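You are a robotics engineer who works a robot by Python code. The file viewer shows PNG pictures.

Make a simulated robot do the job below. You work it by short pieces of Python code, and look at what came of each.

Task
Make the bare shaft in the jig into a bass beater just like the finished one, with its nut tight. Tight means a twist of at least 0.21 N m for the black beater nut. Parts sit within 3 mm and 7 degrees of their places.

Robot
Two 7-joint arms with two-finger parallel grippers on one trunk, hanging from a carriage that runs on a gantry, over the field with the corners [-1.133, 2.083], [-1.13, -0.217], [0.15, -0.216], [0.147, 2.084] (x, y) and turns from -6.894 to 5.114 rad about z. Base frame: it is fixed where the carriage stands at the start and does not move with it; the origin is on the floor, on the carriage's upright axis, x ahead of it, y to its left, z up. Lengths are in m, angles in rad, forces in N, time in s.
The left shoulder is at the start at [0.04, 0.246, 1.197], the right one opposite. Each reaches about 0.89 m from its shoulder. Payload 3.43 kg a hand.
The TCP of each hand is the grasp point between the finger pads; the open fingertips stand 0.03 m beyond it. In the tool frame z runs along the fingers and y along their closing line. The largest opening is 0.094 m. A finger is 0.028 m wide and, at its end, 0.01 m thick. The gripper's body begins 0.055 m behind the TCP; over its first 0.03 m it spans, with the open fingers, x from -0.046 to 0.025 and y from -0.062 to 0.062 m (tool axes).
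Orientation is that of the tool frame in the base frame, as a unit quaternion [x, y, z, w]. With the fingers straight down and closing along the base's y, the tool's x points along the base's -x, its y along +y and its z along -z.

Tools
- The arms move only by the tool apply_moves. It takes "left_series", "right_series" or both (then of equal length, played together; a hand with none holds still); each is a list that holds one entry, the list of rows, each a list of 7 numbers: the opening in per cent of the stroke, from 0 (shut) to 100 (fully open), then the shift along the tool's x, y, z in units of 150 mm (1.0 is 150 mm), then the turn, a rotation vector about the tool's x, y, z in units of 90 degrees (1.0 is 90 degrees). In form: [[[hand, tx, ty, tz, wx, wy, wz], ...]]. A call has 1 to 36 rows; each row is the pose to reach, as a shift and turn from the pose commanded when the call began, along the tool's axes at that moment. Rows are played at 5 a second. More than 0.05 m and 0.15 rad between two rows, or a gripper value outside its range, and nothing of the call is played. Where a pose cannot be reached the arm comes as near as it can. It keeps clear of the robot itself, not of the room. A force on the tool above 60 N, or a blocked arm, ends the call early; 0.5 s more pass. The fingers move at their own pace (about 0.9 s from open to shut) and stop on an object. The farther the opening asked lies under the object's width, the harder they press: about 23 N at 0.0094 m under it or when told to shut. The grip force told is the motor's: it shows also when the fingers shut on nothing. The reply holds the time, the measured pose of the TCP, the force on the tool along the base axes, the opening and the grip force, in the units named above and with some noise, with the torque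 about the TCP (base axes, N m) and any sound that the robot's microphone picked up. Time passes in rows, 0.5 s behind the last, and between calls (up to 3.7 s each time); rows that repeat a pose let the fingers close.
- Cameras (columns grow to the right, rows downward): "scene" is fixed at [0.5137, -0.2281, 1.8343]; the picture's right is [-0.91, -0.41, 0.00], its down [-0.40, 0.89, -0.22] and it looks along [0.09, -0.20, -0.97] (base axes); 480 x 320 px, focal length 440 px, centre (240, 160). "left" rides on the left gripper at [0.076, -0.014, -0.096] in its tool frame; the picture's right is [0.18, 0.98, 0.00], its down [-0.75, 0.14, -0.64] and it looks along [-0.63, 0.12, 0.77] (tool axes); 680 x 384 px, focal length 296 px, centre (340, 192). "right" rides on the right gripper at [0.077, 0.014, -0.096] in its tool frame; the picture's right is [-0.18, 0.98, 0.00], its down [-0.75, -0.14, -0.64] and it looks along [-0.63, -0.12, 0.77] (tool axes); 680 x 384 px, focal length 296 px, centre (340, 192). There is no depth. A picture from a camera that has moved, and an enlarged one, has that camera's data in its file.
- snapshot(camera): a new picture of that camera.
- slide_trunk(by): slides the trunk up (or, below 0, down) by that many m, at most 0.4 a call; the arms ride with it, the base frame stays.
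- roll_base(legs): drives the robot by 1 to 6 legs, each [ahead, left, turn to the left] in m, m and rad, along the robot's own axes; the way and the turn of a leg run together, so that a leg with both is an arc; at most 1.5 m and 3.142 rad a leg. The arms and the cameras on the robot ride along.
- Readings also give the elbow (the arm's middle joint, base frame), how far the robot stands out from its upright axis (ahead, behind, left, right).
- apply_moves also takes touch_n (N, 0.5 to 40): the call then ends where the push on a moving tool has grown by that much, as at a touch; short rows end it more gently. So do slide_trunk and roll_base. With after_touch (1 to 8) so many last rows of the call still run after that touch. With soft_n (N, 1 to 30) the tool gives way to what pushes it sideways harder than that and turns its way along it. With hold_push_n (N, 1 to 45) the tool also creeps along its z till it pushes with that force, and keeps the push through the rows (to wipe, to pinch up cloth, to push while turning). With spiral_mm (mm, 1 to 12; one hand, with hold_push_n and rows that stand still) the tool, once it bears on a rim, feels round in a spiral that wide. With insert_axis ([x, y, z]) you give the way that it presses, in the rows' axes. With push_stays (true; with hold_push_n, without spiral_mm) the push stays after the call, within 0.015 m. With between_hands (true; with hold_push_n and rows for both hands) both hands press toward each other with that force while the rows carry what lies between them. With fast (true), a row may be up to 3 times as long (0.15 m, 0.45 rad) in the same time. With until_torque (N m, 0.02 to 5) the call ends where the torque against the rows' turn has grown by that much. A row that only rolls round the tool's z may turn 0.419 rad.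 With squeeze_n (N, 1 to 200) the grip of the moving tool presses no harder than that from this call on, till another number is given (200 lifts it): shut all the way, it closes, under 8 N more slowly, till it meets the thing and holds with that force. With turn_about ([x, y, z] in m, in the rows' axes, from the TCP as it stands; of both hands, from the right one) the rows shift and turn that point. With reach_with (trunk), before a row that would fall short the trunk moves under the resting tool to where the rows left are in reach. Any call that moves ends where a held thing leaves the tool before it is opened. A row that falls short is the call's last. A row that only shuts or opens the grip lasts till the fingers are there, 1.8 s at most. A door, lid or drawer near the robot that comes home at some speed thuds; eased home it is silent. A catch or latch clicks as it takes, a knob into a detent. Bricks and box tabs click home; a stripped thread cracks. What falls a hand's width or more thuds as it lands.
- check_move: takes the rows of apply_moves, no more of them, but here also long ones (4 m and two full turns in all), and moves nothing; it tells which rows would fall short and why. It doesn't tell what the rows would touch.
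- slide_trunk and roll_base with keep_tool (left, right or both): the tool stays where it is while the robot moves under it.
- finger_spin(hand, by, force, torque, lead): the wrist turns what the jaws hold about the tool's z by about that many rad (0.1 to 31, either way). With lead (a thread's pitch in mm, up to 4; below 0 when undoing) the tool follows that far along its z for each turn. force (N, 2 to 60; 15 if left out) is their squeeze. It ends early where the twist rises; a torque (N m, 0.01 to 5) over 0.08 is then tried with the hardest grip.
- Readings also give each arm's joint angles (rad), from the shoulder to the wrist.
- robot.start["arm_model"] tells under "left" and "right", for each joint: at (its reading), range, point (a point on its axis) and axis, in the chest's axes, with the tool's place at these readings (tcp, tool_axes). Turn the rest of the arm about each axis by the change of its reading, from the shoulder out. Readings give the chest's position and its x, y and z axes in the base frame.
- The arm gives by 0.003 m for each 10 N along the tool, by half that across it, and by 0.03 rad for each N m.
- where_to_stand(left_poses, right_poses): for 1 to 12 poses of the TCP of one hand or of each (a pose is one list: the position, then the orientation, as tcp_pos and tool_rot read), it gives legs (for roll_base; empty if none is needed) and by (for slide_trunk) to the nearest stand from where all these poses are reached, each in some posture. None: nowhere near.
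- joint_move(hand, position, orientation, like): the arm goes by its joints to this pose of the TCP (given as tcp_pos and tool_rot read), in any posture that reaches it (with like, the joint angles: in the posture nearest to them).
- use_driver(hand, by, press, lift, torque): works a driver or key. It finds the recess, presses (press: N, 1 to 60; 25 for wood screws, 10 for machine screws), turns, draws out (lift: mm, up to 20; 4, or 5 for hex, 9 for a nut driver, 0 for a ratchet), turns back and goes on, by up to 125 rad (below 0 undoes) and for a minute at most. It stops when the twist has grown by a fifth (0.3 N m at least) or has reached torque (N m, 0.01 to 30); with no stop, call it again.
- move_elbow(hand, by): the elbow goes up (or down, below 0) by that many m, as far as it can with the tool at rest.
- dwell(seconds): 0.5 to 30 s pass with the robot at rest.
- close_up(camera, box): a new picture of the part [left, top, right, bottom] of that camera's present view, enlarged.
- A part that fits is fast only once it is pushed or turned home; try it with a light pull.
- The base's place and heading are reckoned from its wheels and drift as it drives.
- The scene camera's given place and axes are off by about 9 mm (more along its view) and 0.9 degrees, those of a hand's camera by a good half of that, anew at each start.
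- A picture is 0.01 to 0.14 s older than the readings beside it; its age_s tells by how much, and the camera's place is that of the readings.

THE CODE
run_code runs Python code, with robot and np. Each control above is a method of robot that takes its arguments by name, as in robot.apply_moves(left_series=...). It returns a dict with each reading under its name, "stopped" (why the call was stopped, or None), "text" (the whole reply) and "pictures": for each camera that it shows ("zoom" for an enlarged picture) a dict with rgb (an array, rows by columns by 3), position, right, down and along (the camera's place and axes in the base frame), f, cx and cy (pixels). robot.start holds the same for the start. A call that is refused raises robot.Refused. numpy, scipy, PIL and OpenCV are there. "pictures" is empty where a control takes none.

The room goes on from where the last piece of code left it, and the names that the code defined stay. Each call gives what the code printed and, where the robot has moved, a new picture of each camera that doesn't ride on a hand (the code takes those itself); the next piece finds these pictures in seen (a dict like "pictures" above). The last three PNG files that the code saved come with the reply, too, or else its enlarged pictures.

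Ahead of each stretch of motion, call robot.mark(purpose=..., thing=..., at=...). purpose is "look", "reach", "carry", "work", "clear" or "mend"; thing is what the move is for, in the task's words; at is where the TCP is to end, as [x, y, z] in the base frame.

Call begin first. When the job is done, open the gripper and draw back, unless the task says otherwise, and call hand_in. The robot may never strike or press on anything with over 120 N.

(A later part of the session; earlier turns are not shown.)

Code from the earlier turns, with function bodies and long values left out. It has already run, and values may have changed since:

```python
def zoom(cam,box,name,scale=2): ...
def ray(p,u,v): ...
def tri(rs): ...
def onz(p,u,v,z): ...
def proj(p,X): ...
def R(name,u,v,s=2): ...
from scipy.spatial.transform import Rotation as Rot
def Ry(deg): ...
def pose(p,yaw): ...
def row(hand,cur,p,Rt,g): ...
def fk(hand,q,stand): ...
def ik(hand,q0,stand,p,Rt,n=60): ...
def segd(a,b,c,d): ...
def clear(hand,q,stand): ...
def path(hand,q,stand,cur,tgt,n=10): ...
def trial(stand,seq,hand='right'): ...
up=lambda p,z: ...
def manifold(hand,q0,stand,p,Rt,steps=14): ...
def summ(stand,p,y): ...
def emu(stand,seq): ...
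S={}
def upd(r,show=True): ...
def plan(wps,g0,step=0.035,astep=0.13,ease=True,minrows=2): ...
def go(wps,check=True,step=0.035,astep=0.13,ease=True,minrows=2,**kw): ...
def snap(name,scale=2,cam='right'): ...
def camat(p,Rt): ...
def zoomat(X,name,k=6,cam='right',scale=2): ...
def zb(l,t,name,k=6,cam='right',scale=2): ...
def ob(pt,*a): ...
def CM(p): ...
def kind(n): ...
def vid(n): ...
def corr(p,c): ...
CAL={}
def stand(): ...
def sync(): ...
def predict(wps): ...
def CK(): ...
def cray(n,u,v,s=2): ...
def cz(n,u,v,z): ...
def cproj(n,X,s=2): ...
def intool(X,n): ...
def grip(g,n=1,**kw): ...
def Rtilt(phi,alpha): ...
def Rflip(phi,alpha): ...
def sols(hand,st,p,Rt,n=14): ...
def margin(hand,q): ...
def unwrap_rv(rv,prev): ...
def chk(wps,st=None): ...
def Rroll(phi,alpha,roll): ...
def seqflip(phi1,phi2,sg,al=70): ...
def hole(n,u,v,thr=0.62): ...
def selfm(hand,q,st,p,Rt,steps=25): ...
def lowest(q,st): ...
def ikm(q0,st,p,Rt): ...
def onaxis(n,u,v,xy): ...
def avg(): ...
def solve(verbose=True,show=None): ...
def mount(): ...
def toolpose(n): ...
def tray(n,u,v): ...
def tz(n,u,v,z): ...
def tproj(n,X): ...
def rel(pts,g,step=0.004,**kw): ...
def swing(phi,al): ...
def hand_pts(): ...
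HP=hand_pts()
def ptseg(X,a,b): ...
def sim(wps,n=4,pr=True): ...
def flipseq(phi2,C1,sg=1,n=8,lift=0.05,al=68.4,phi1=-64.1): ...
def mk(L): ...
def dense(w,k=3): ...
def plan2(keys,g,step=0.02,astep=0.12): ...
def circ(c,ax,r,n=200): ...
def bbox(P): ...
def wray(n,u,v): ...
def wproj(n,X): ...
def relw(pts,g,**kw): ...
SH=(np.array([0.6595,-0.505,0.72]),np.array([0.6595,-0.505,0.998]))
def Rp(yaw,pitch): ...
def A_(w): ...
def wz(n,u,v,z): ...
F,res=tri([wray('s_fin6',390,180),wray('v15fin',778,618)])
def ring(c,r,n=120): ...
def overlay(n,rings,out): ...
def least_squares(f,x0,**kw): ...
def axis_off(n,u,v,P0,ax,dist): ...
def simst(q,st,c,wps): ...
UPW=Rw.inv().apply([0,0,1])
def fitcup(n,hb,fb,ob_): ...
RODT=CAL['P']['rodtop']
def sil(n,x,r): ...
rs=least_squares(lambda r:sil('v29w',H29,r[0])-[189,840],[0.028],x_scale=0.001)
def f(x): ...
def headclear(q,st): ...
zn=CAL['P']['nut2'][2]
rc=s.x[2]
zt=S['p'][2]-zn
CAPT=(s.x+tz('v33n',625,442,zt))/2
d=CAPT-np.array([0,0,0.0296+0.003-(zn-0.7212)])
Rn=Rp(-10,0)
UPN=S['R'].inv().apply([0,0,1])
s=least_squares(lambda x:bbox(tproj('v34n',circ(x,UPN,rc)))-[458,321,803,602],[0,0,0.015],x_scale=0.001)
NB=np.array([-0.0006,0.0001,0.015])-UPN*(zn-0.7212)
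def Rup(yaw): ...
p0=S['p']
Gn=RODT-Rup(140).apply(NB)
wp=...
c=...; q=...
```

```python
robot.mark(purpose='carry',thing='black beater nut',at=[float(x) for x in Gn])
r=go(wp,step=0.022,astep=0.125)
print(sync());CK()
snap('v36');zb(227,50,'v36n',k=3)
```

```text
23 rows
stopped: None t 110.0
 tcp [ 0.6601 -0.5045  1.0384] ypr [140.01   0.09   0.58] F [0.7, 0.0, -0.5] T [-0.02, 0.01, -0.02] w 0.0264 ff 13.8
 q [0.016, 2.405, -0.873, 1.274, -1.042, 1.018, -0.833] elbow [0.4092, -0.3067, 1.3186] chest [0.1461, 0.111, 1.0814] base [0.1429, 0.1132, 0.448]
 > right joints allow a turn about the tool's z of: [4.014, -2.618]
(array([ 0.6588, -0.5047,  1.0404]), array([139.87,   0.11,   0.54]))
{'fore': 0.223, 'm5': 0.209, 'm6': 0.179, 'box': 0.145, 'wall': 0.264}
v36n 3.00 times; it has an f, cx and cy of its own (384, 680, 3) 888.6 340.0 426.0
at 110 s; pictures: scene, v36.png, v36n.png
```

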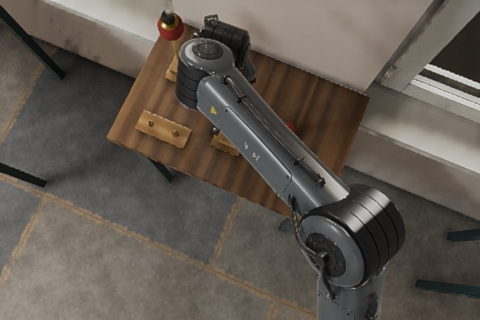

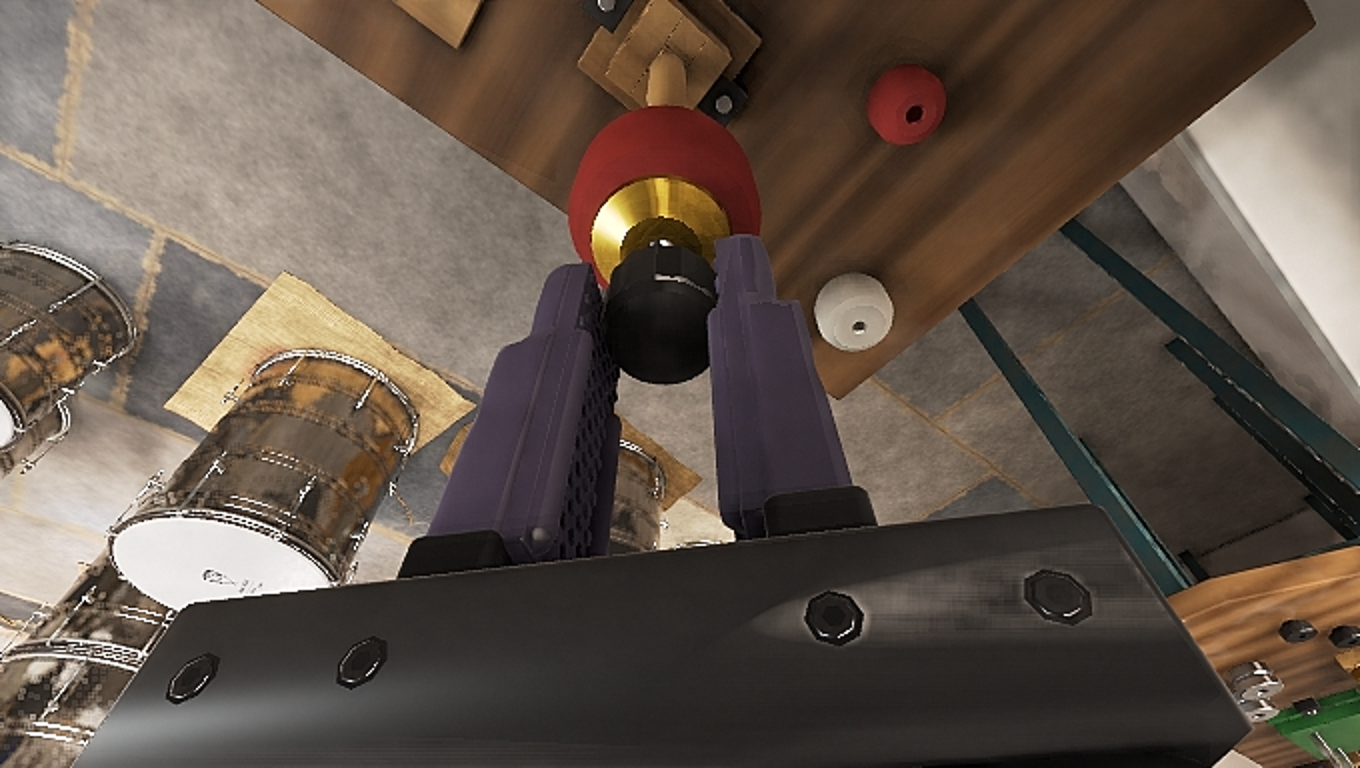

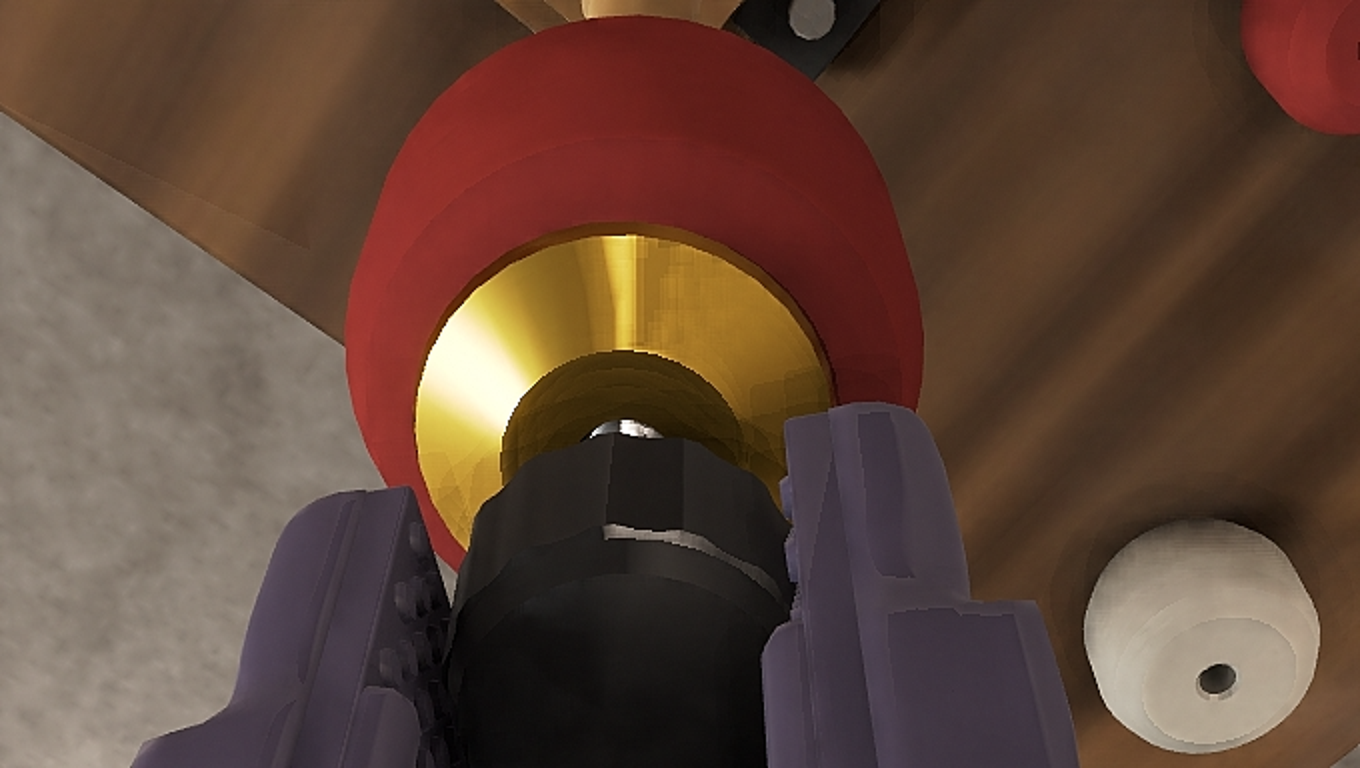

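```python
avg();UP=S['R'].inv().apply([0,0,1]);UPW_=UPW;UPW=UP
def f(x): 
    return np.r_[sil('v36n',x,rs.x[0])-[345,924],bbox(tproj('v36n',circ(x+UP*0.002,UP,0.0193)))[0]-415+0*x[0],(bbox(tproj('v36n',circ(x,UP,0.0193)))[1]-222),bbox(tproj('v36n',circ(x+UP*0.007,UP,0.01105)))[1]-350]
def fh(x): return np.r_[sil('v36n',x,rs.x[0])-[345,924],bbox(tproj('v36n',circ(x,UP,0.0191)))[1]-222]
sh=least_squares(fh,NB-UP*0.027,x_scale=0.001);print('head top rel nut bottom',sh.x-NB,sh.fun.round(1),'world',S['p']+S['R'].apply(sh.x))
def fw(x): return np.r_[bbox(tproj('v36n',circ(x+UP*0.002,UP,0.0193)))[[0,1,2]]-[415,235,835],(bbox(tproj('v36n',circ(x,UP,0.0193)))[1]-222),bbox(tproj('v36n',circ(x+UP*0.007,UP,0.01105)))[:2]-[501,350]]
sw=least_squares(fw,NB-UP*0.027,x_scale=0.001);print('washer bottom rel',sw.x-NB,sw.fun.round(1),'world',S['p']+S['R'].apply(sw.x))
print('head-rod',S['R'].inv().apply([-0.00025,-0.00026,0]),'washer-rod',S['R'].inv().apply([0.0001,0.0005,0]))
print('by readings',S['R'].inv().apply(RODT-S['p'])-NB, 'up',UP,UPN)
```

```text
head top rel nut bottom [ 0.0004 -0.0006  0.0286] [ 0. -0.  0.] world [ 0.6594 -0.5045  0.9779]
washer bottom rel [ 0.0001 -0.0014  0.0287] [-0.4 -2.   0.1  2.4  0.3 -0.3] world [ 0.6597 -0.5037  0.9778]
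head-rod [-0.      0.0004  0.    ] washer-rod [-0.0002 -0.0004 -0.    ]
by readings [0.001  0.0005 0.0074] up [ 0.002   0.0094 -1.    ] [-0.001   0.0067 -1.    ]
at 110 s; pictures: none, as the robot has not moved
```

```python
r=rel([[0.0004,-0.0008,0.003],[0.0004,-0.0009,0.016]],0,step=0.0012,touch_n=3)
zb(227,50,'v37n',k=3)
```

```text
stopped: stopped in row 14 (right hand): the force on the tool changed by as much as was asked; the commanded pose now lies on the row's line, as far along as the tool got t 113.4
 tcp [ 0.6603 -0.5056  1.0242] ypr [140.02   0.2    0.54] F [-0.4, 0.8, 0.1] T [0.04, -0.01, 0.02] w 0.0264 ff 13.6
 q [0.038, 2.382, -0.871, 1.297, -1.035, 0.977, -0.813] elbow [0.406, -0.3113, 1.3102] chest [0.1459, 0.1109, 1.0814] base [0.1429, 0.1132, 0.448]
 > right joints allow a turn about the tool's z of: [4.014, -2.793]
 > stopped in row 14 (right hand): the force on the tool changed by as much as was asked; the commanded pose now lies on the row's line, as far along as the tool got
 moved [ 0.0004 -0.0002  0.0146]
v37n 3.00 times; it has an f, cx and cy of its own (384, 680, 3) 888.6 340.0 426.0
at 113 s; pictures: scene, v37n.png
```

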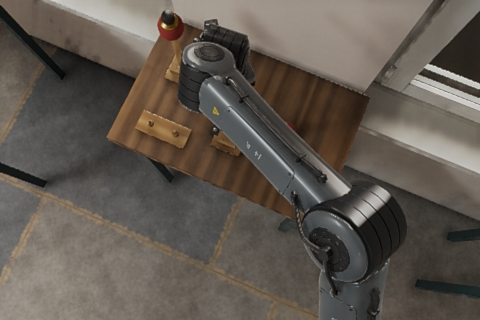

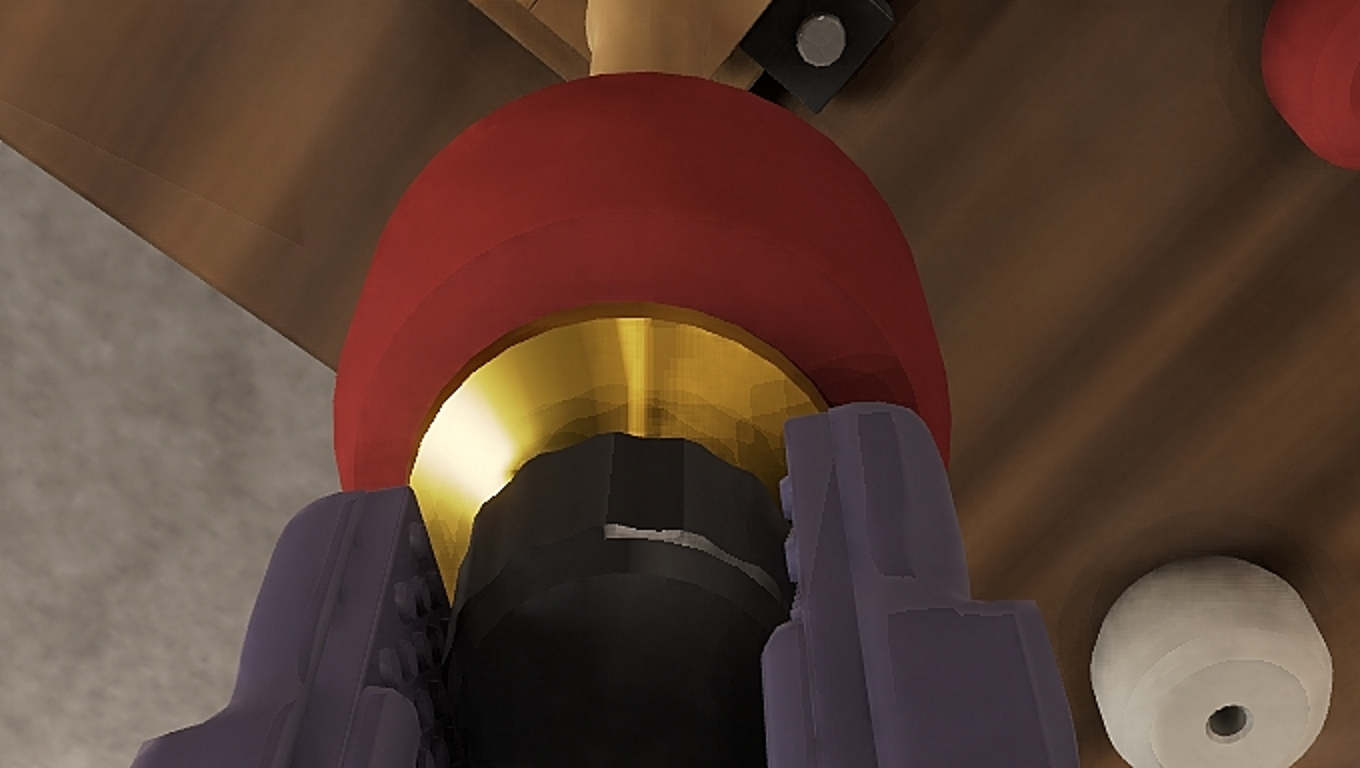

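```python
def fh(x): return np.r_[sil('v37n',x,rs.x[0])-[334,951],bbox(tproj('v37n',circ(x,UP,0.0191)))[1]-303]
sh=least_squares(fh,NB-UP*0.014,x_scale=0.001);print('head top rel nut bottom',sh.x-NB,'gap to washer',(sh.x-NB)[2]-0.007)
print(S['r']['text'])
```

```text
head top rel nut bottom [-0.0008  0.0002  0.0139] gap to washer 0.0068569199106534645
time_s: 113.4
left_tcp_pos: [0.4372, 0.2471, 1.0387]
left_tool_rot: [-0.221, 0.975, 0.0, 0.0]
left_force: [0.1, -1.0, 0.2]
left_torque: [-0.01, -0.02, 0.01]
left_gripper_width: 0.094
left_finger_force: 0.1
left_joint angles: [2.409, 0.232, -1.688, 2.026, -1.239, 0.761, -2.834]
left_elbow: [0.2605, 0.4904, 1.3313]
right_tcp_pos: [0.6603, -0.5056, 1.0242]
right_tool_rot: [0.94, -0.342, 0.0, 0.005]
right_force: [-0.4, 0.8, 0.1]
right_torque: [0.04, -0.01, 0.02]
right_gripper_width: 0.0264
right_finger_force: 13.6
right_joint angles: [0.038, 2.382, -0.871, 1.297, -1.035, 0.977, -0.813]
right_elbow: [0.406, -0.3113, 1.3102]
right joints allow a turn about the tool's z of: [4.014, -2.793]
trunk travel left (down, up): [-0.235, 0.546]
robot x, y, heading: [0.1429, 0.1132, 0.448]
stands out: [0.373, 0.094, 0.358, 0.879]
chest position: [0.1459, 0.1109, 1.0814]
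chest axes: [[0.9017, 0.4323, 0.0], [-0.4323, 0.9017, 0.0], [0.0, 0.0, 1.0]]
stopped in row 14 (right hand): the force on the tool changed by as much as was asked; the commanded pose now lies on the row's line, as far along as the tool got
at 113 s; pictures: none, as the robot has not moved
```

```python
robot.mark(purpose='work',thing='black beater nut',at=[0.6598,-0.5056,1.018])
ax=-UP/np.linalg.norm(UP)
rows=[[0,0,0,0,*[float(a) for a in ax*0.145*k/(np.pi/2)]] for k in range(1,23)]
z0=avg()[2]
r=upd(robot.apply_moves(right_series=[rows],hold_push_n=4,until_torque=0.15,turn_about=[-0.0006,0.0,0.024]))
print(avg(),'sank',z0-S['p'][2])
zb(227,50,'v38n',k=3)
```

```text
stopped: None t 118.2
 tcp [ 0.6596 -0.5058  1.0242] ypr [-42.92   0.02   0.36] F [-0.6, 0.5, 4.6] T [0.11, 0.07, -0.02] w 0.0264 ff 13.6
 q [0.18, 2.201, -0.651, 1.136, -1.484, 0.74, 2.098] elbow [0.4036, -0.3549, 1.2665] chest [0.1463, 0.1105, 1.0814] base [0.1429, 0.1132, 0.448]
 > right joints allow a turn about the tool's z of: [0.873, -5.934]
[ 0.6597 -0.506   1.0243] sank 0.0004802473155198772
v38n 3.00 times; it has an f, cx and cy of its own (384, 680, 3) 888.6 340.0 426.0
at 118 s; pictures: scene, v38n.png
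```

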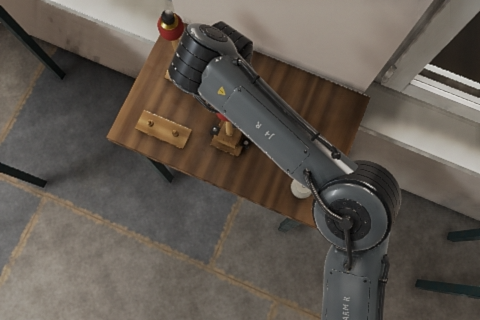

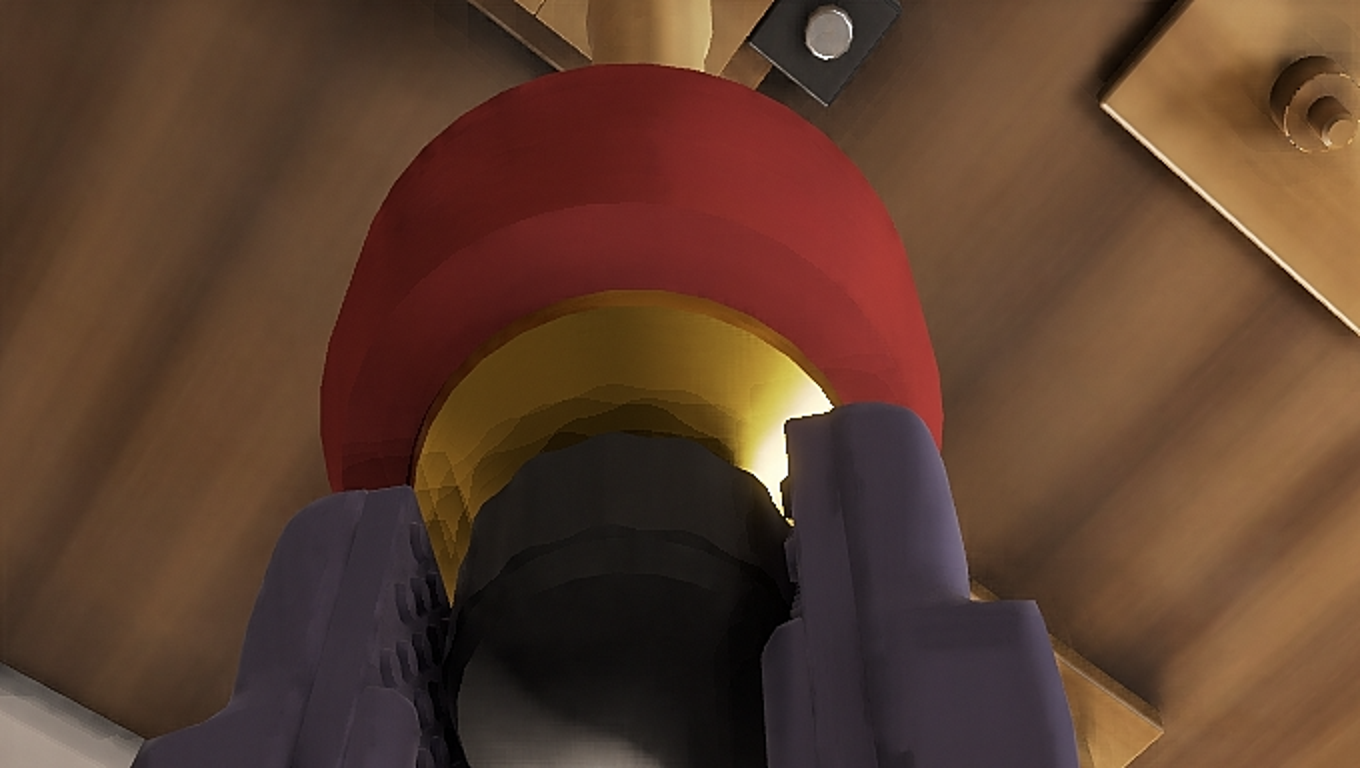

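```python
r=upd(robot.finger_spin(hand='right',by=12.6,force=15,torque=0.3,lead=1.25))
print(avg())
snap('v39');zb(227,50,'v39n',k=3)
```

```text
stopped: None t 163.1
 tcp [ 0.6594 -0.5055  1.0212] ypr [-45.18  -1.1    0.33] F [0.3, -0.7, 0.0] T [0.02, -0.02, -0.01] w 0.0416 ff 0.1
 q [0.222, 2.201, -0.66, 1.166, -1.47, 0.703, 2.161] elbow [0.4005, -0.3568, 1.2672] chest [0.1459, 0.1109, 1.0814] base [0.1429, 0.1132, 0.448]
 > fingers rolled: 12.601
 > strokes: 5
[ 0.6593 -0.5052  1.0219]
v39n 3.00 times; it has an f, cx and cy of its own (384, 680, 3) 888.6 340.0 426.0
at 163 s; pictures: scene, v39.png, v39n.png
```

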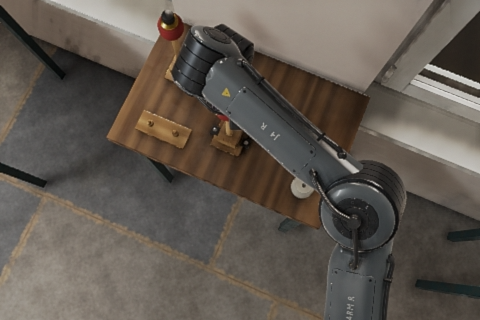

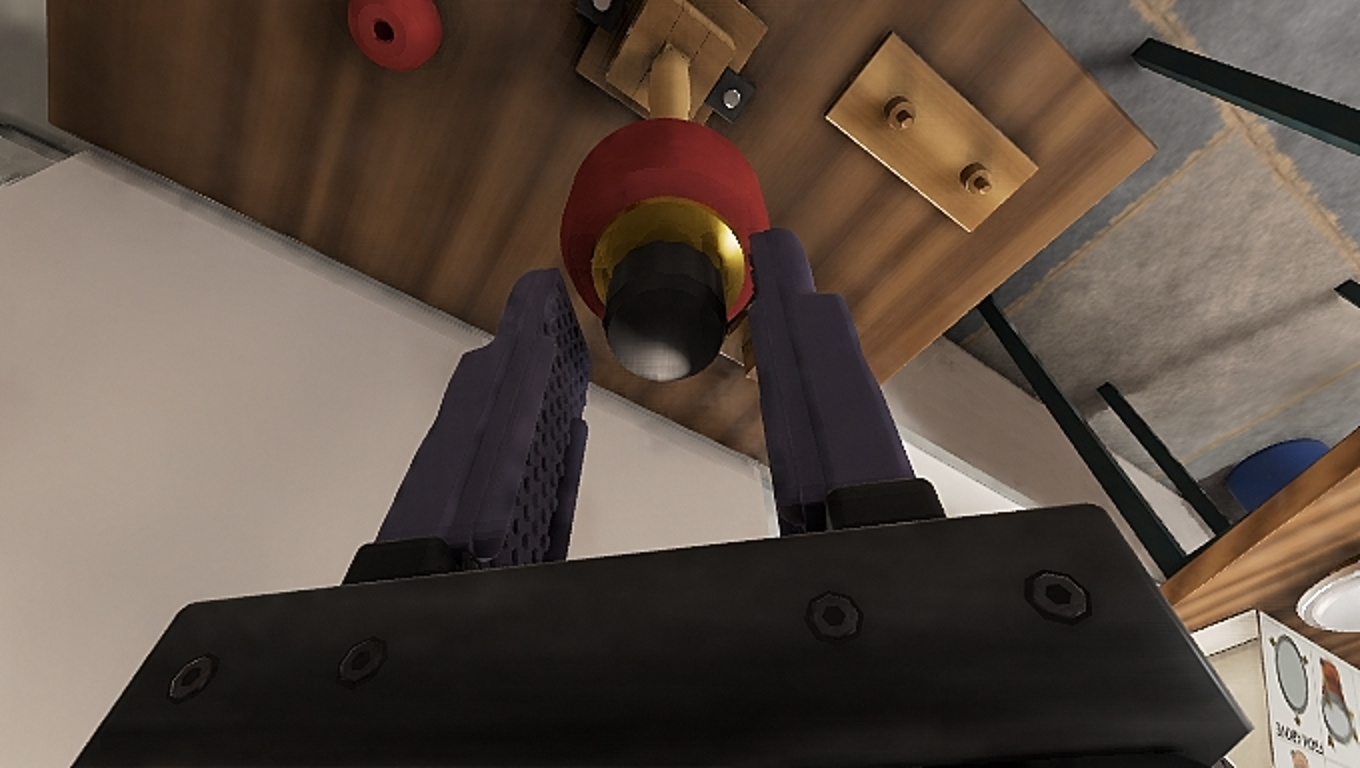

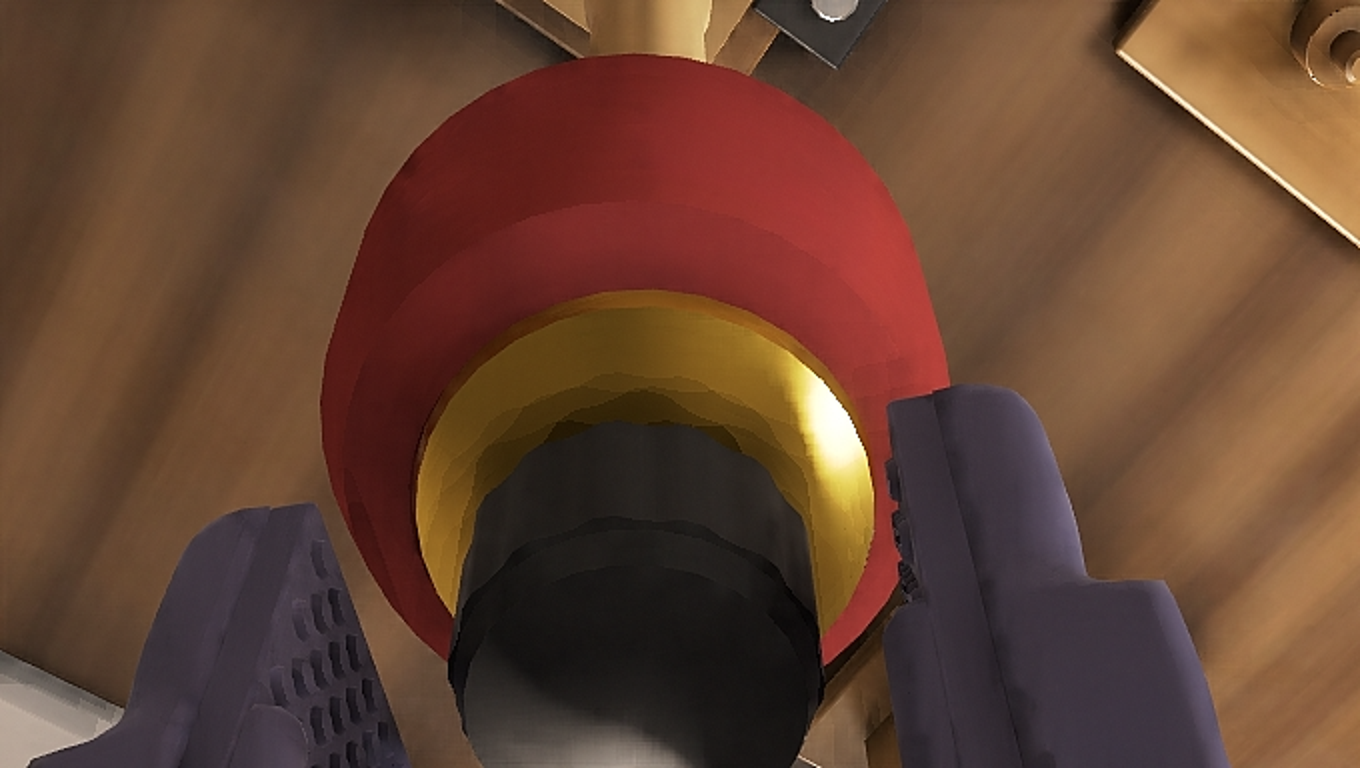

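```python
zb(250,115,'v39c',k=4)
UP=S['R'].inv().apply([0,0,1]);UPW=UP
def fh(x): return np.r_[sil('v39n',x,rs.x[0])[0]-321,bbox(tproj('v39n',circ(x,UP,0.0193)))[1]-290,bbox(tproj('v39n',circ(x+UP*0.002,UP,0.0193)))[[0,2]]-[416,875]]
sh=least_squares(fh,NB-UP*0.012,x_scale=0.001);print('head top in tool',sh.x,sh.fun.round(1))
```

```text
v39c 4.00 times; it has an f, cx and cy of its own (384, 680, 3) 1184.8 360.0 308.0
head top in tool [0.0011 0.0009 0.0429] [ 4.9  0.  -5.4  0.8]
at 163 s; pictures: v39c.png
```

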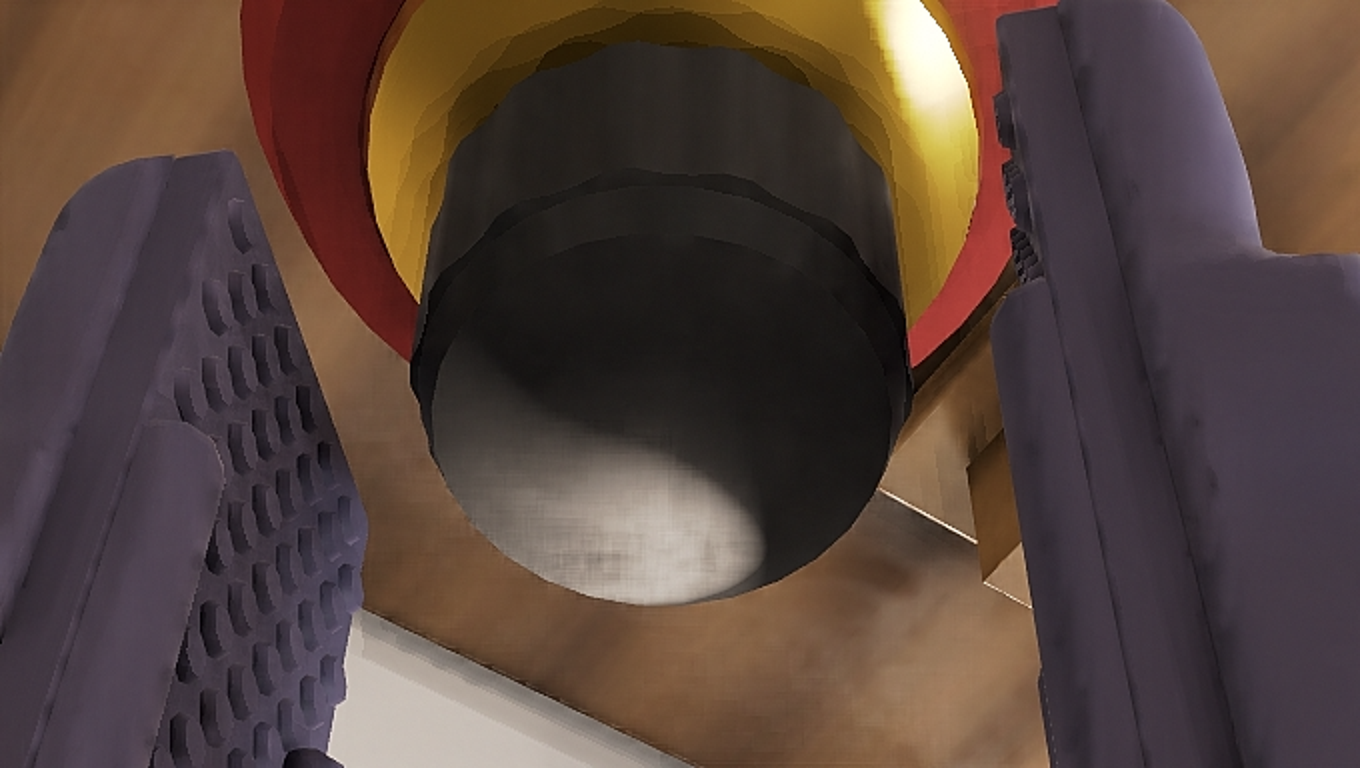

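```python
sc_=least_squares(lambda x:bbox(tproj('v39c',circ(x,UP,rc)))-[432,235,893,605],[0,0,0.015],x_scale=0.001);print('cap in tool',sc_.x,sc_.fun.round(1),'world',S['p']+S['R'].apply(sc_.x))
def fw(x): return np.r_[bbox(tproj('v39n',circ(x,UP,0.0193)))[1]-290,bbox(tproj('v39n',circ(x+UP*0.002,UP,0.0193)))[[0,2]]-[416,875]]
sw=least_squares(fw,NB-UP*0.012,x_scale=0.001);print('washer bottom in tool',sw.x,'world',S['p']+S['R'].apply(sw.x))
print('gap',(sc_.x-sw.x)@UP-0.007-(zn-0.7212), 'lateral',S['R'].apply(sc_.x-sw.x))
```

```text
cap in tool [-0.0002  0.0006  0.0154] [ 0.7 -0.9 -0.7  1. ] world [ 0.6602 -0.5051  1.0064]
washer bottom in tool [0.0003 0.0009 0.0448] world [ 0.6605 -0.5048  0.977 ]
gap 0.004513486600784523 lateral [-0.0004 -0.0003  0.0294]
at 163 s; pictures: none, as the robot has not moved
```

```python
r=upd(robot.finger_spin(hand='right',by=31,force=15,torque=0.3,lead=1.25))
print(avg())
snap('v40');zb(227,50,'v40n',k=3);zb(250,115,'v40c',k=4)
```

```text
stopped: it turns too hard, or the strokes slip, at about 0.29 N m t 209.1
 tcp [ 0.6592 -0.5054  1.0206] ypr [-35.74  -1.19  -0.34] F [0.0, 0.4, -0.6] T [-0.05, 0.0, -0.03] w 0.0413 ff 0.0
 q [0.204, 2.229, -0.695, 1.203, -1.408, 0.735, 2.042] elbow [0.3953, -0.3532, 1.2742] chest [0.1462, 0.1115, 1.0829] base [0.1429, 0.1132, 0.448]
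 > fingers rolled: 9.058
 > strokes: 5
 > stopped: it turns too hard, or the strokes slip, at about 0.29 N m
[ 0.6592 -0.5051  1.021 ]
v40n 3.00 times; it has an f, cx and cy of its own (384, 680, 3) 888.6 340.0 426.0
v40c 4.00 times; it has an f, cx and cy of its own (384, 680, 3) 1184.8 360.0 308.0
at 209 s; pictures: scene, v40.png, v40n.png, v40c.png
```

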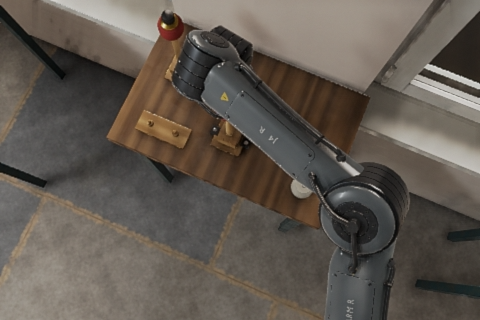

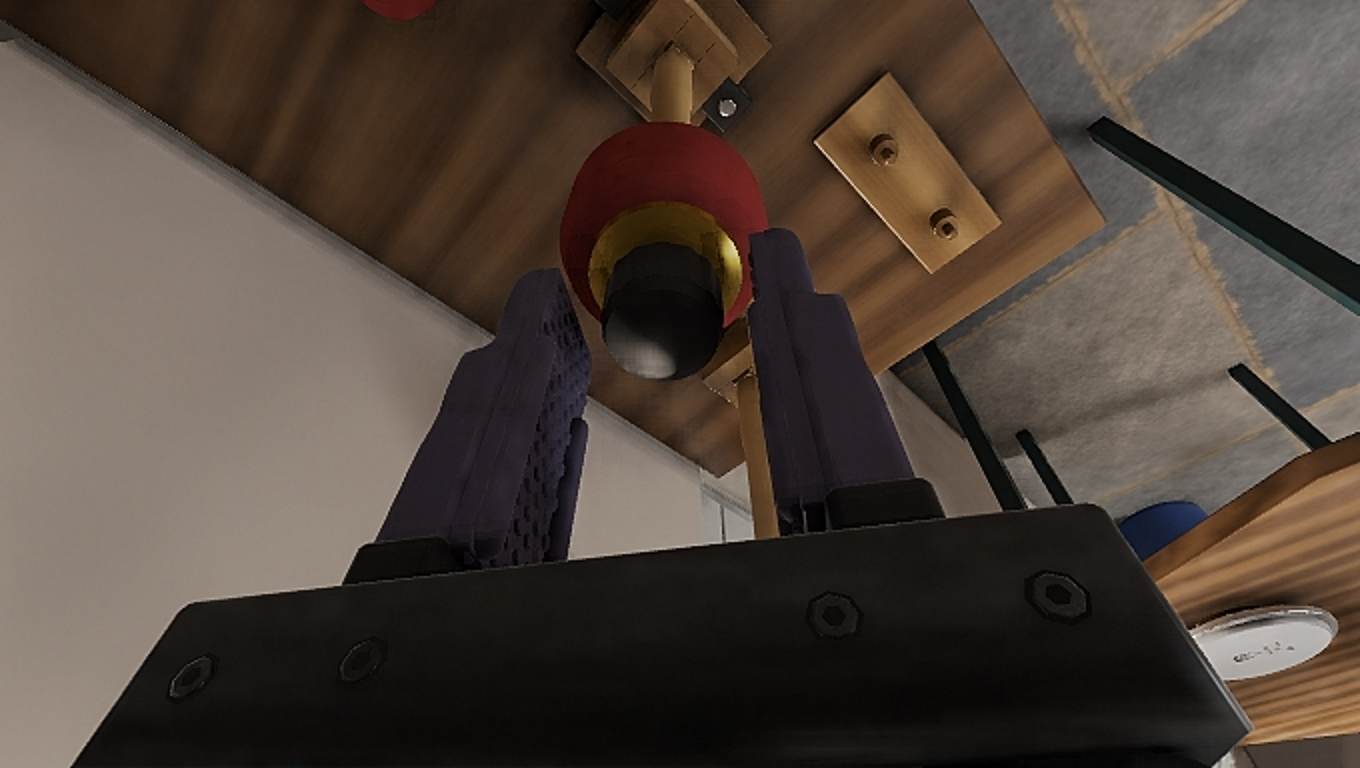

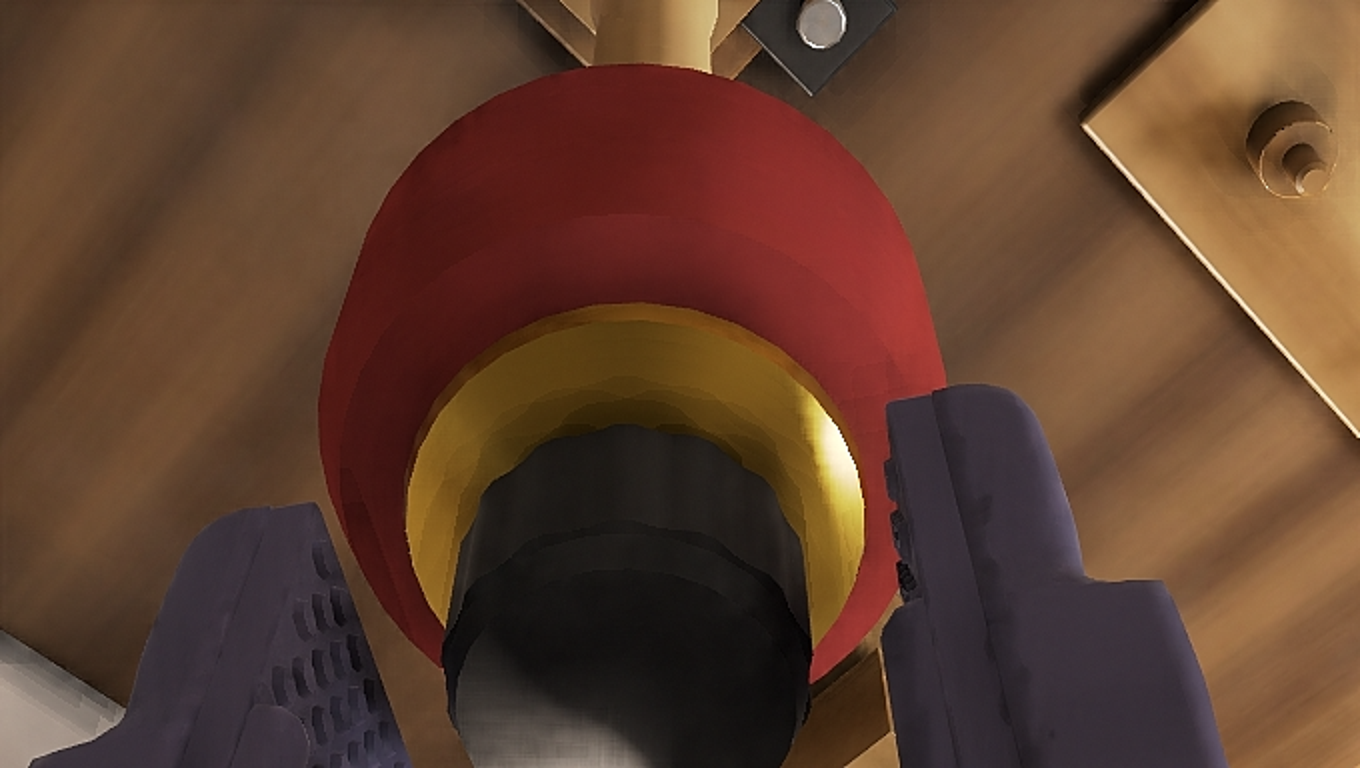

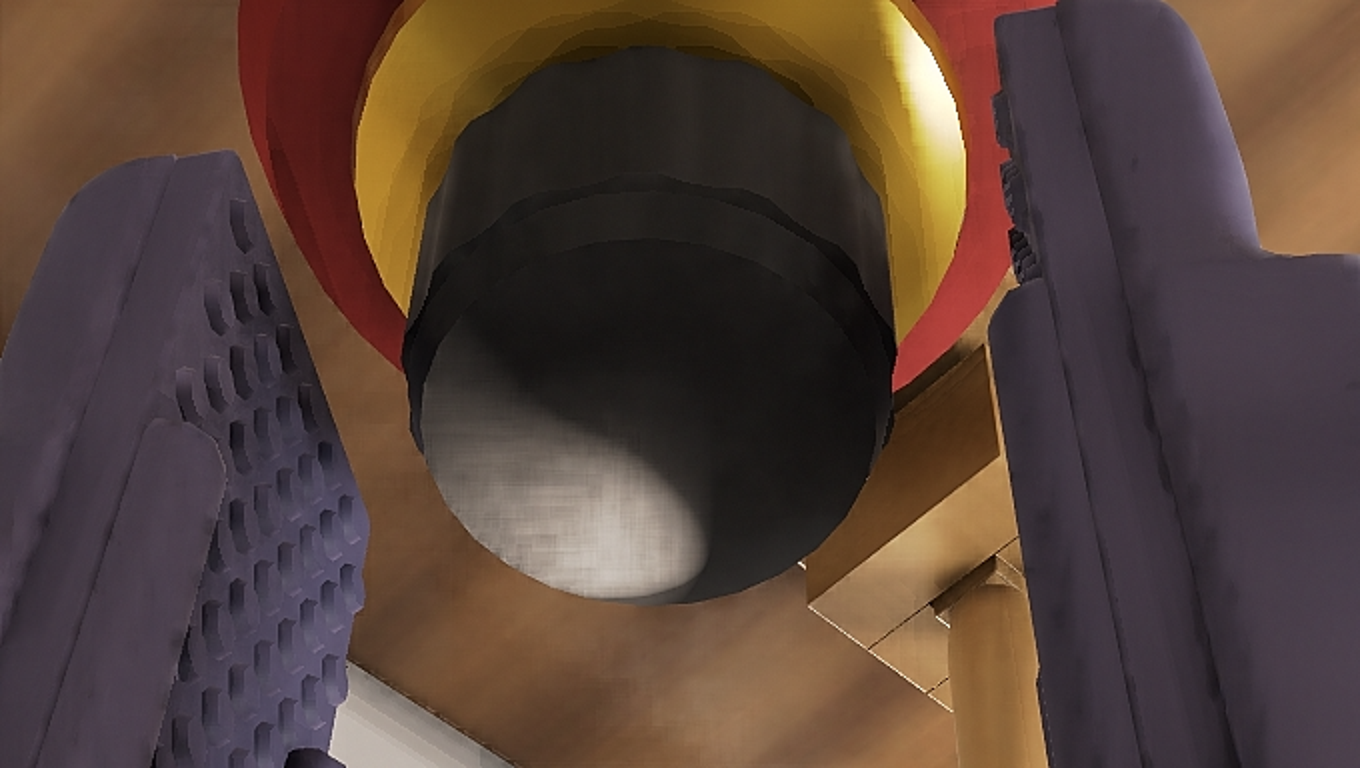

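```python
UP=S['R'].inv().apply([0,0,1]);UPW=UP
sc_=least_squares(lambda x:bbox(tproj('v40c',circ(x,UP,rc)))-[422,239,878,604],[0,0,0.015],x_scale=0.001);print('cap in tool',sc_.x,sc_.fun.round(1),'world',S['p']+S['R'].apply(sc_.x))
def fw(x): return np.r_[bbox(tproj('v40n',circ(x,UP,0.0193)))[1]-303,bbox(tproj('v40n',circ(x+UP*0.002,UP,0.0193)))[[0,2]]-[406,865]]
sw=least_squares(fw,NB-UP*0.012,x_scale=0.001);print('washer bottom in tool',sw.x,'world',S['p']+S['R'].apply(sw.x))
print('cap over washer bottom',(sc_.x-sw.x)@UP,'lateral',S['R'].apply(sc_.x-sw.x))
# coaxial estimate: both on the cap's axis
for h in (0.025,0.026,0.027,0.028,0.029): print(h,bbox(tproj('v40n',circ(sc_.x-UP*h,UP,0.0193))).round(1))
# finished beater: cap ring and washer ring in the close side view
for zc in (1.002,1.004,1.006): print('fin cap',zc,bbox(wproj('v15fin',ring([F[0],F[1],zc],rc))).round())
zoom('scene',[190,75,270,128],'s_v40')
```

```text
cap in tool [-0.0009 -0.0003  0.0164] [ 0.5 -0.6 -0.5  0.7] world [ 0.66   -0.5061  1.0046]
washer bottom in tool [-0.0003 -0.0001  0.0442] world [ 0.6601 -0.506   0.9769]
cap over washer bottom 0.027777079498594988 lateral [-0.0001 -0.0001  0.0278]
0.025 [403.7 318.1 864.5 720.4]
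0.026 [405.1 312.6 863.6 713.8]
0.027 [406.4 307.  862.7 707.3]
0.028 [407.8 301.6 861.8 700.9]
0.029 [409.2 296.2 860.9 694.5]
fin cap 1.002 [591. 509. 924. 610.]
fin cap 1.004 [601. 534. 932. 636.]
fin cap 1.006 [610. 559. 939. 663.]
s_v40 6.00 times; it has an f, cx and cy of its own (320, 480, 3) 2637.6 300.0 511.0
at 209 s; pictures: s_v40.png
```

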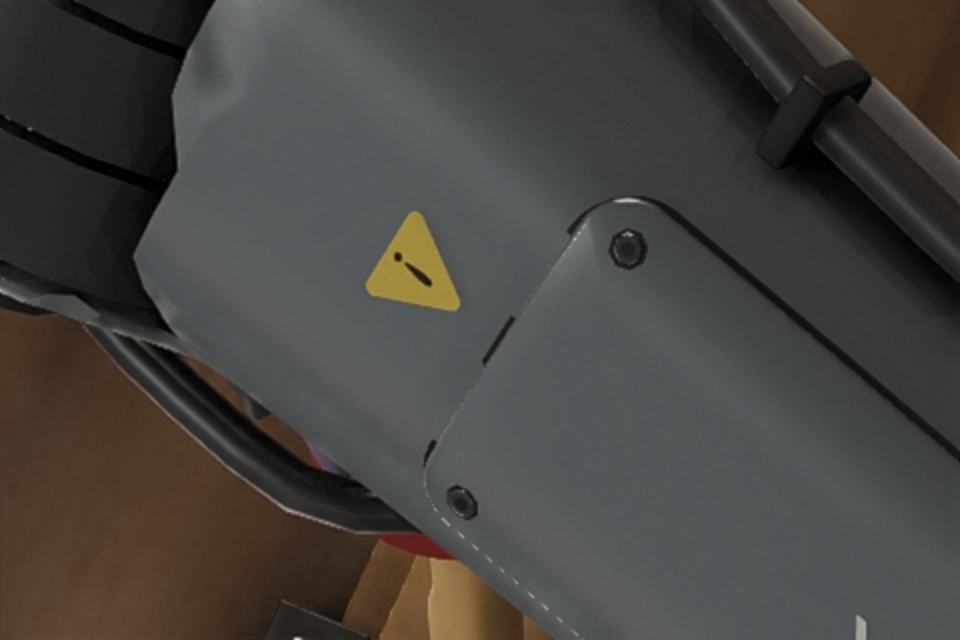

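```python
def f(x):
    a=bbox(wproj('v15fin',ring([x[0],x[1],x[2]],0.0193)));b=bbox(wproj('v15fin',ring([x[0],x[1],x[2]+0.002],0.0193)));c=bbox(wproj('v15fin',ring([x[0],x[1],x[3]],rc)))
    return np.r_[a[[0,2,3]]-[397,947,324],b[3]-354,c[3]-666,c[2]-947,0.3*(wproj('s_fin6',np.array([x[0],x[1],x[3]]))-[390,180])]
s=least_squares(f,[F[0],F[1],0.98,1.005],x_scale=0.001);print(s.x,s.x[3]-s.x[2],s.fun.round(1))
x=s.x
overlay('v15fin',[([x[0],x[1],z],r) for z,r in [(x[2],0.0193),(x[2]+0.002,0.0193),(x[2]+0.007,0.011),(x[3],rc),(x[3]-0.003,0.0132),(x[3]-0.0165,0.0136)]],'ov.png')
# nut on the table: height of lower knurl edge under the cap
c=np.array([-0.0006,0.0001,0.015])
for h in (0.015,0.016,0.017,0.018,0.019): print(h,bbox(tproj('v34n',circ(c-UPN*h,UPN,0.0136))).round(1))
print('table z from touch',0.7503-0.0296)
```

```text
[ 0.8502 -0.6259  0.9804  1.0066] 0.02618980543718341 [-1.7 -2.6  0.4  0.9 -1.4  4.7 -1.  -1.1]
0.015 [461.9 203.4 806.  498.1]
0.016 [463.  197.1 805.2 491. ]
0.017 [464.1 190.9 804.5 484. ]
0.018 [465.2 184.8 803.7 477.1]
0.019 [466.3 178.7 803.  470.3]
table z from touch 0.7207
at 209 s; pictures: ov.png
```

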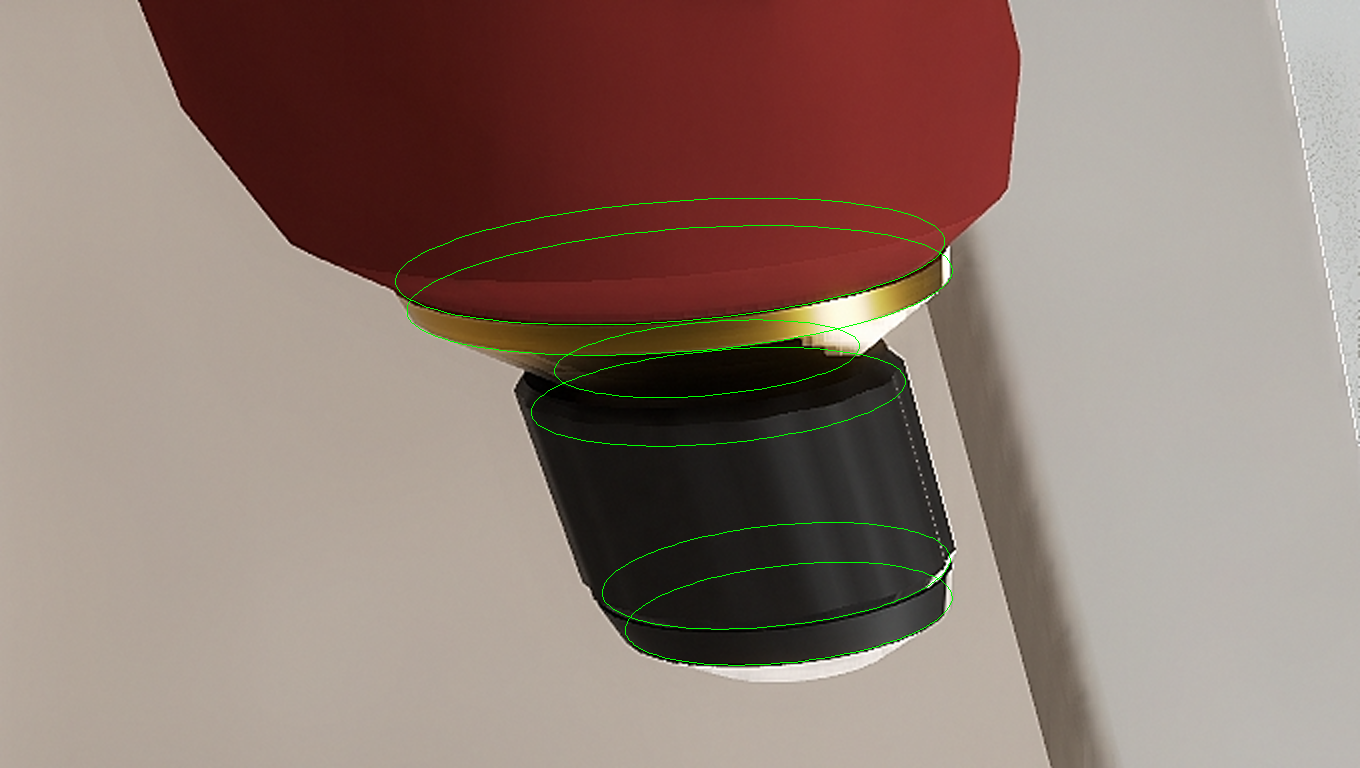

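```python
avg();p0=S['p']
def U(y): return np.array([np.cos(np.radians(y)),np.sin(np.radians(y)),0])
c0=np.array([0.6597,-0.5057,0])
for ye in (-20,0):
    w=A_([(p0-0.022*U(-35)+[0,0,0.006],Rp(-34,4)),(c0-0.07*U((ye-35)/2)+[0,0,1.012],Rp((ye-35)/2,20)),(c0-0.14*U(ye)+[0,0,0.972],Rp(ye,43))])
    print(ye,chk(w));sim(dense(w,2))
    c=camat(*w[-1]);print(c['position'],proj(c,[0.66,-0.506,0.986]),proj(c,[0.66,-0.506,0.92]),proj(c,[0.66,-0.506,1.01]))
```

```text
-20 row 3 (row 3: joint 2, 5 at its end ; short by 0.016 m and 0.087 rad; another posture of the arm reaches the last pose; with reach
[ 0.65  -0.499  1.024] e0.000 [ 0.3  2.3 -0.7  1.3 -1.4  0.7  2.1] m0.06 low0.40 arm0.13 hand: shaft 0.027 fin 0.185 z 0.993 [ 0.37 -0.36  1.28]
[ 0.641 -0.492  1.027] e0.000 [ 0.4  2.3 -0.8  1.4 -1.4  0.6  2.1] m0.07 low0.40 arm0.14 hand: shaft 0.027 fin 0.198 z 0.996 [ 0.35 -0.36  1.28]
[ 0.619 -0.483  1.02 ] e0.000 [ 0.7  2.4 -0.9  1.6 -1.3  0.5  2.2] m0.17 low0.38 arm0.14 hand: shaft 0.034 fin 0.227 z 0.987 [ 0.29 -0.38  1.27]
[ 0.598 -0.473  1.012] e0.000 [ 0.9  2.5 -1.   1.9 -1.2  0.3  2.2] m0.11 low0.36 arm0.15 hand: shaft 0.049 fin 0.247 z 0.979 [ 0.23 -0.38  1.25]
[ 0.563 -0.466  0.992] e0.000 [ 1.3  2.5 -1.1  2.1 -1.3  0.1  2.1] m0.03 low0.32 arm0.16 hand: shaft 0.074 fin 0.275 z 0.959 [ 0.16 -0.4   1.16]
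[ 0.528 -0.458  0.972] e0.038 [ 1.6  2.5 -1.2  2.2 -1.4 -0.1  2. ] m0.03 low0.29 arm0.16 hand: shaft 0.105 fin 0.305 z 0.941 [ 0.15 -0.4   1.08]
[ 0.4185 -0.403   0.9897] [363.9866 224.2639] [354.0379 151.7478] [367.7711 251.8491]
0 row 3 (row 3: joint 2, 5 at its end ; short by 0.016 m and 0.087 rad; another posture of the arm reaches the last pose; with reach
[ 0.65  -0.499  1.024] e0.000 [ 0.3  2.3 -0.7  1.3 -1.4  0.7  2.1] m0.06 low0.40 arm0.13 hand: shaft 0.027 fin 0.185 z 0.993 [ 0.37 -0.36  1.28]
[ 0.641 -0.492  1.027] e0.000 [ 0.4  2.3 -0.8  1.4 -1.4  0.6  2.1] m0.07 low0.40 arm0.14 hand: shaft 0.027 fin 0.198 z 0.996 [ 0.35 -0.36  1.28]
[ 0.617 -0.489  1.02 ] e0.000 [ 0.7  2.4 -0.9  1.6 -1.3  0.5  2.1] m0.19 low0.38 arm0.14 hand: shaft 0.032 fin 0.225 z 0.987 [ 0.29 -0.38  1.27]
[ 0.593 -0.485  1.012] e0.000 [ 0.9  2.5 -1.   1.8 -1.2  0.4  2. ] m0.10 low0.36 arm0.14 hand: shaft 0.049 fin 0.240 z 0.979 [ 0.22 -0.38  1.25]
[ 0.556 -0.495  0.992] e0.000 [ 1.4  2.5 -1.1  1.9 -1.3  0.2  1.7] m0.05 low0.31 arm0.16 hand: shaft 0.072 fin 0.262 z 0.959 [ 0.16 -0.4   1.13]
[ 0.52  -0.506  0.972] e0.033 [ 1.7  2.5 -1.2  1.8 -1.4  0.2  1.3] m0.05 low0.29 arm0.17 hand: shaft 0.105 fin 0.286 z 0.941 [ 0.15 -0.4   1.06]
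[ 0.3979 -0.4917  0.9897] [363.8449 224.281 ] [353.8982 151.7457] [367.6286 251.8738]
at 209 s; pictures: scene
```

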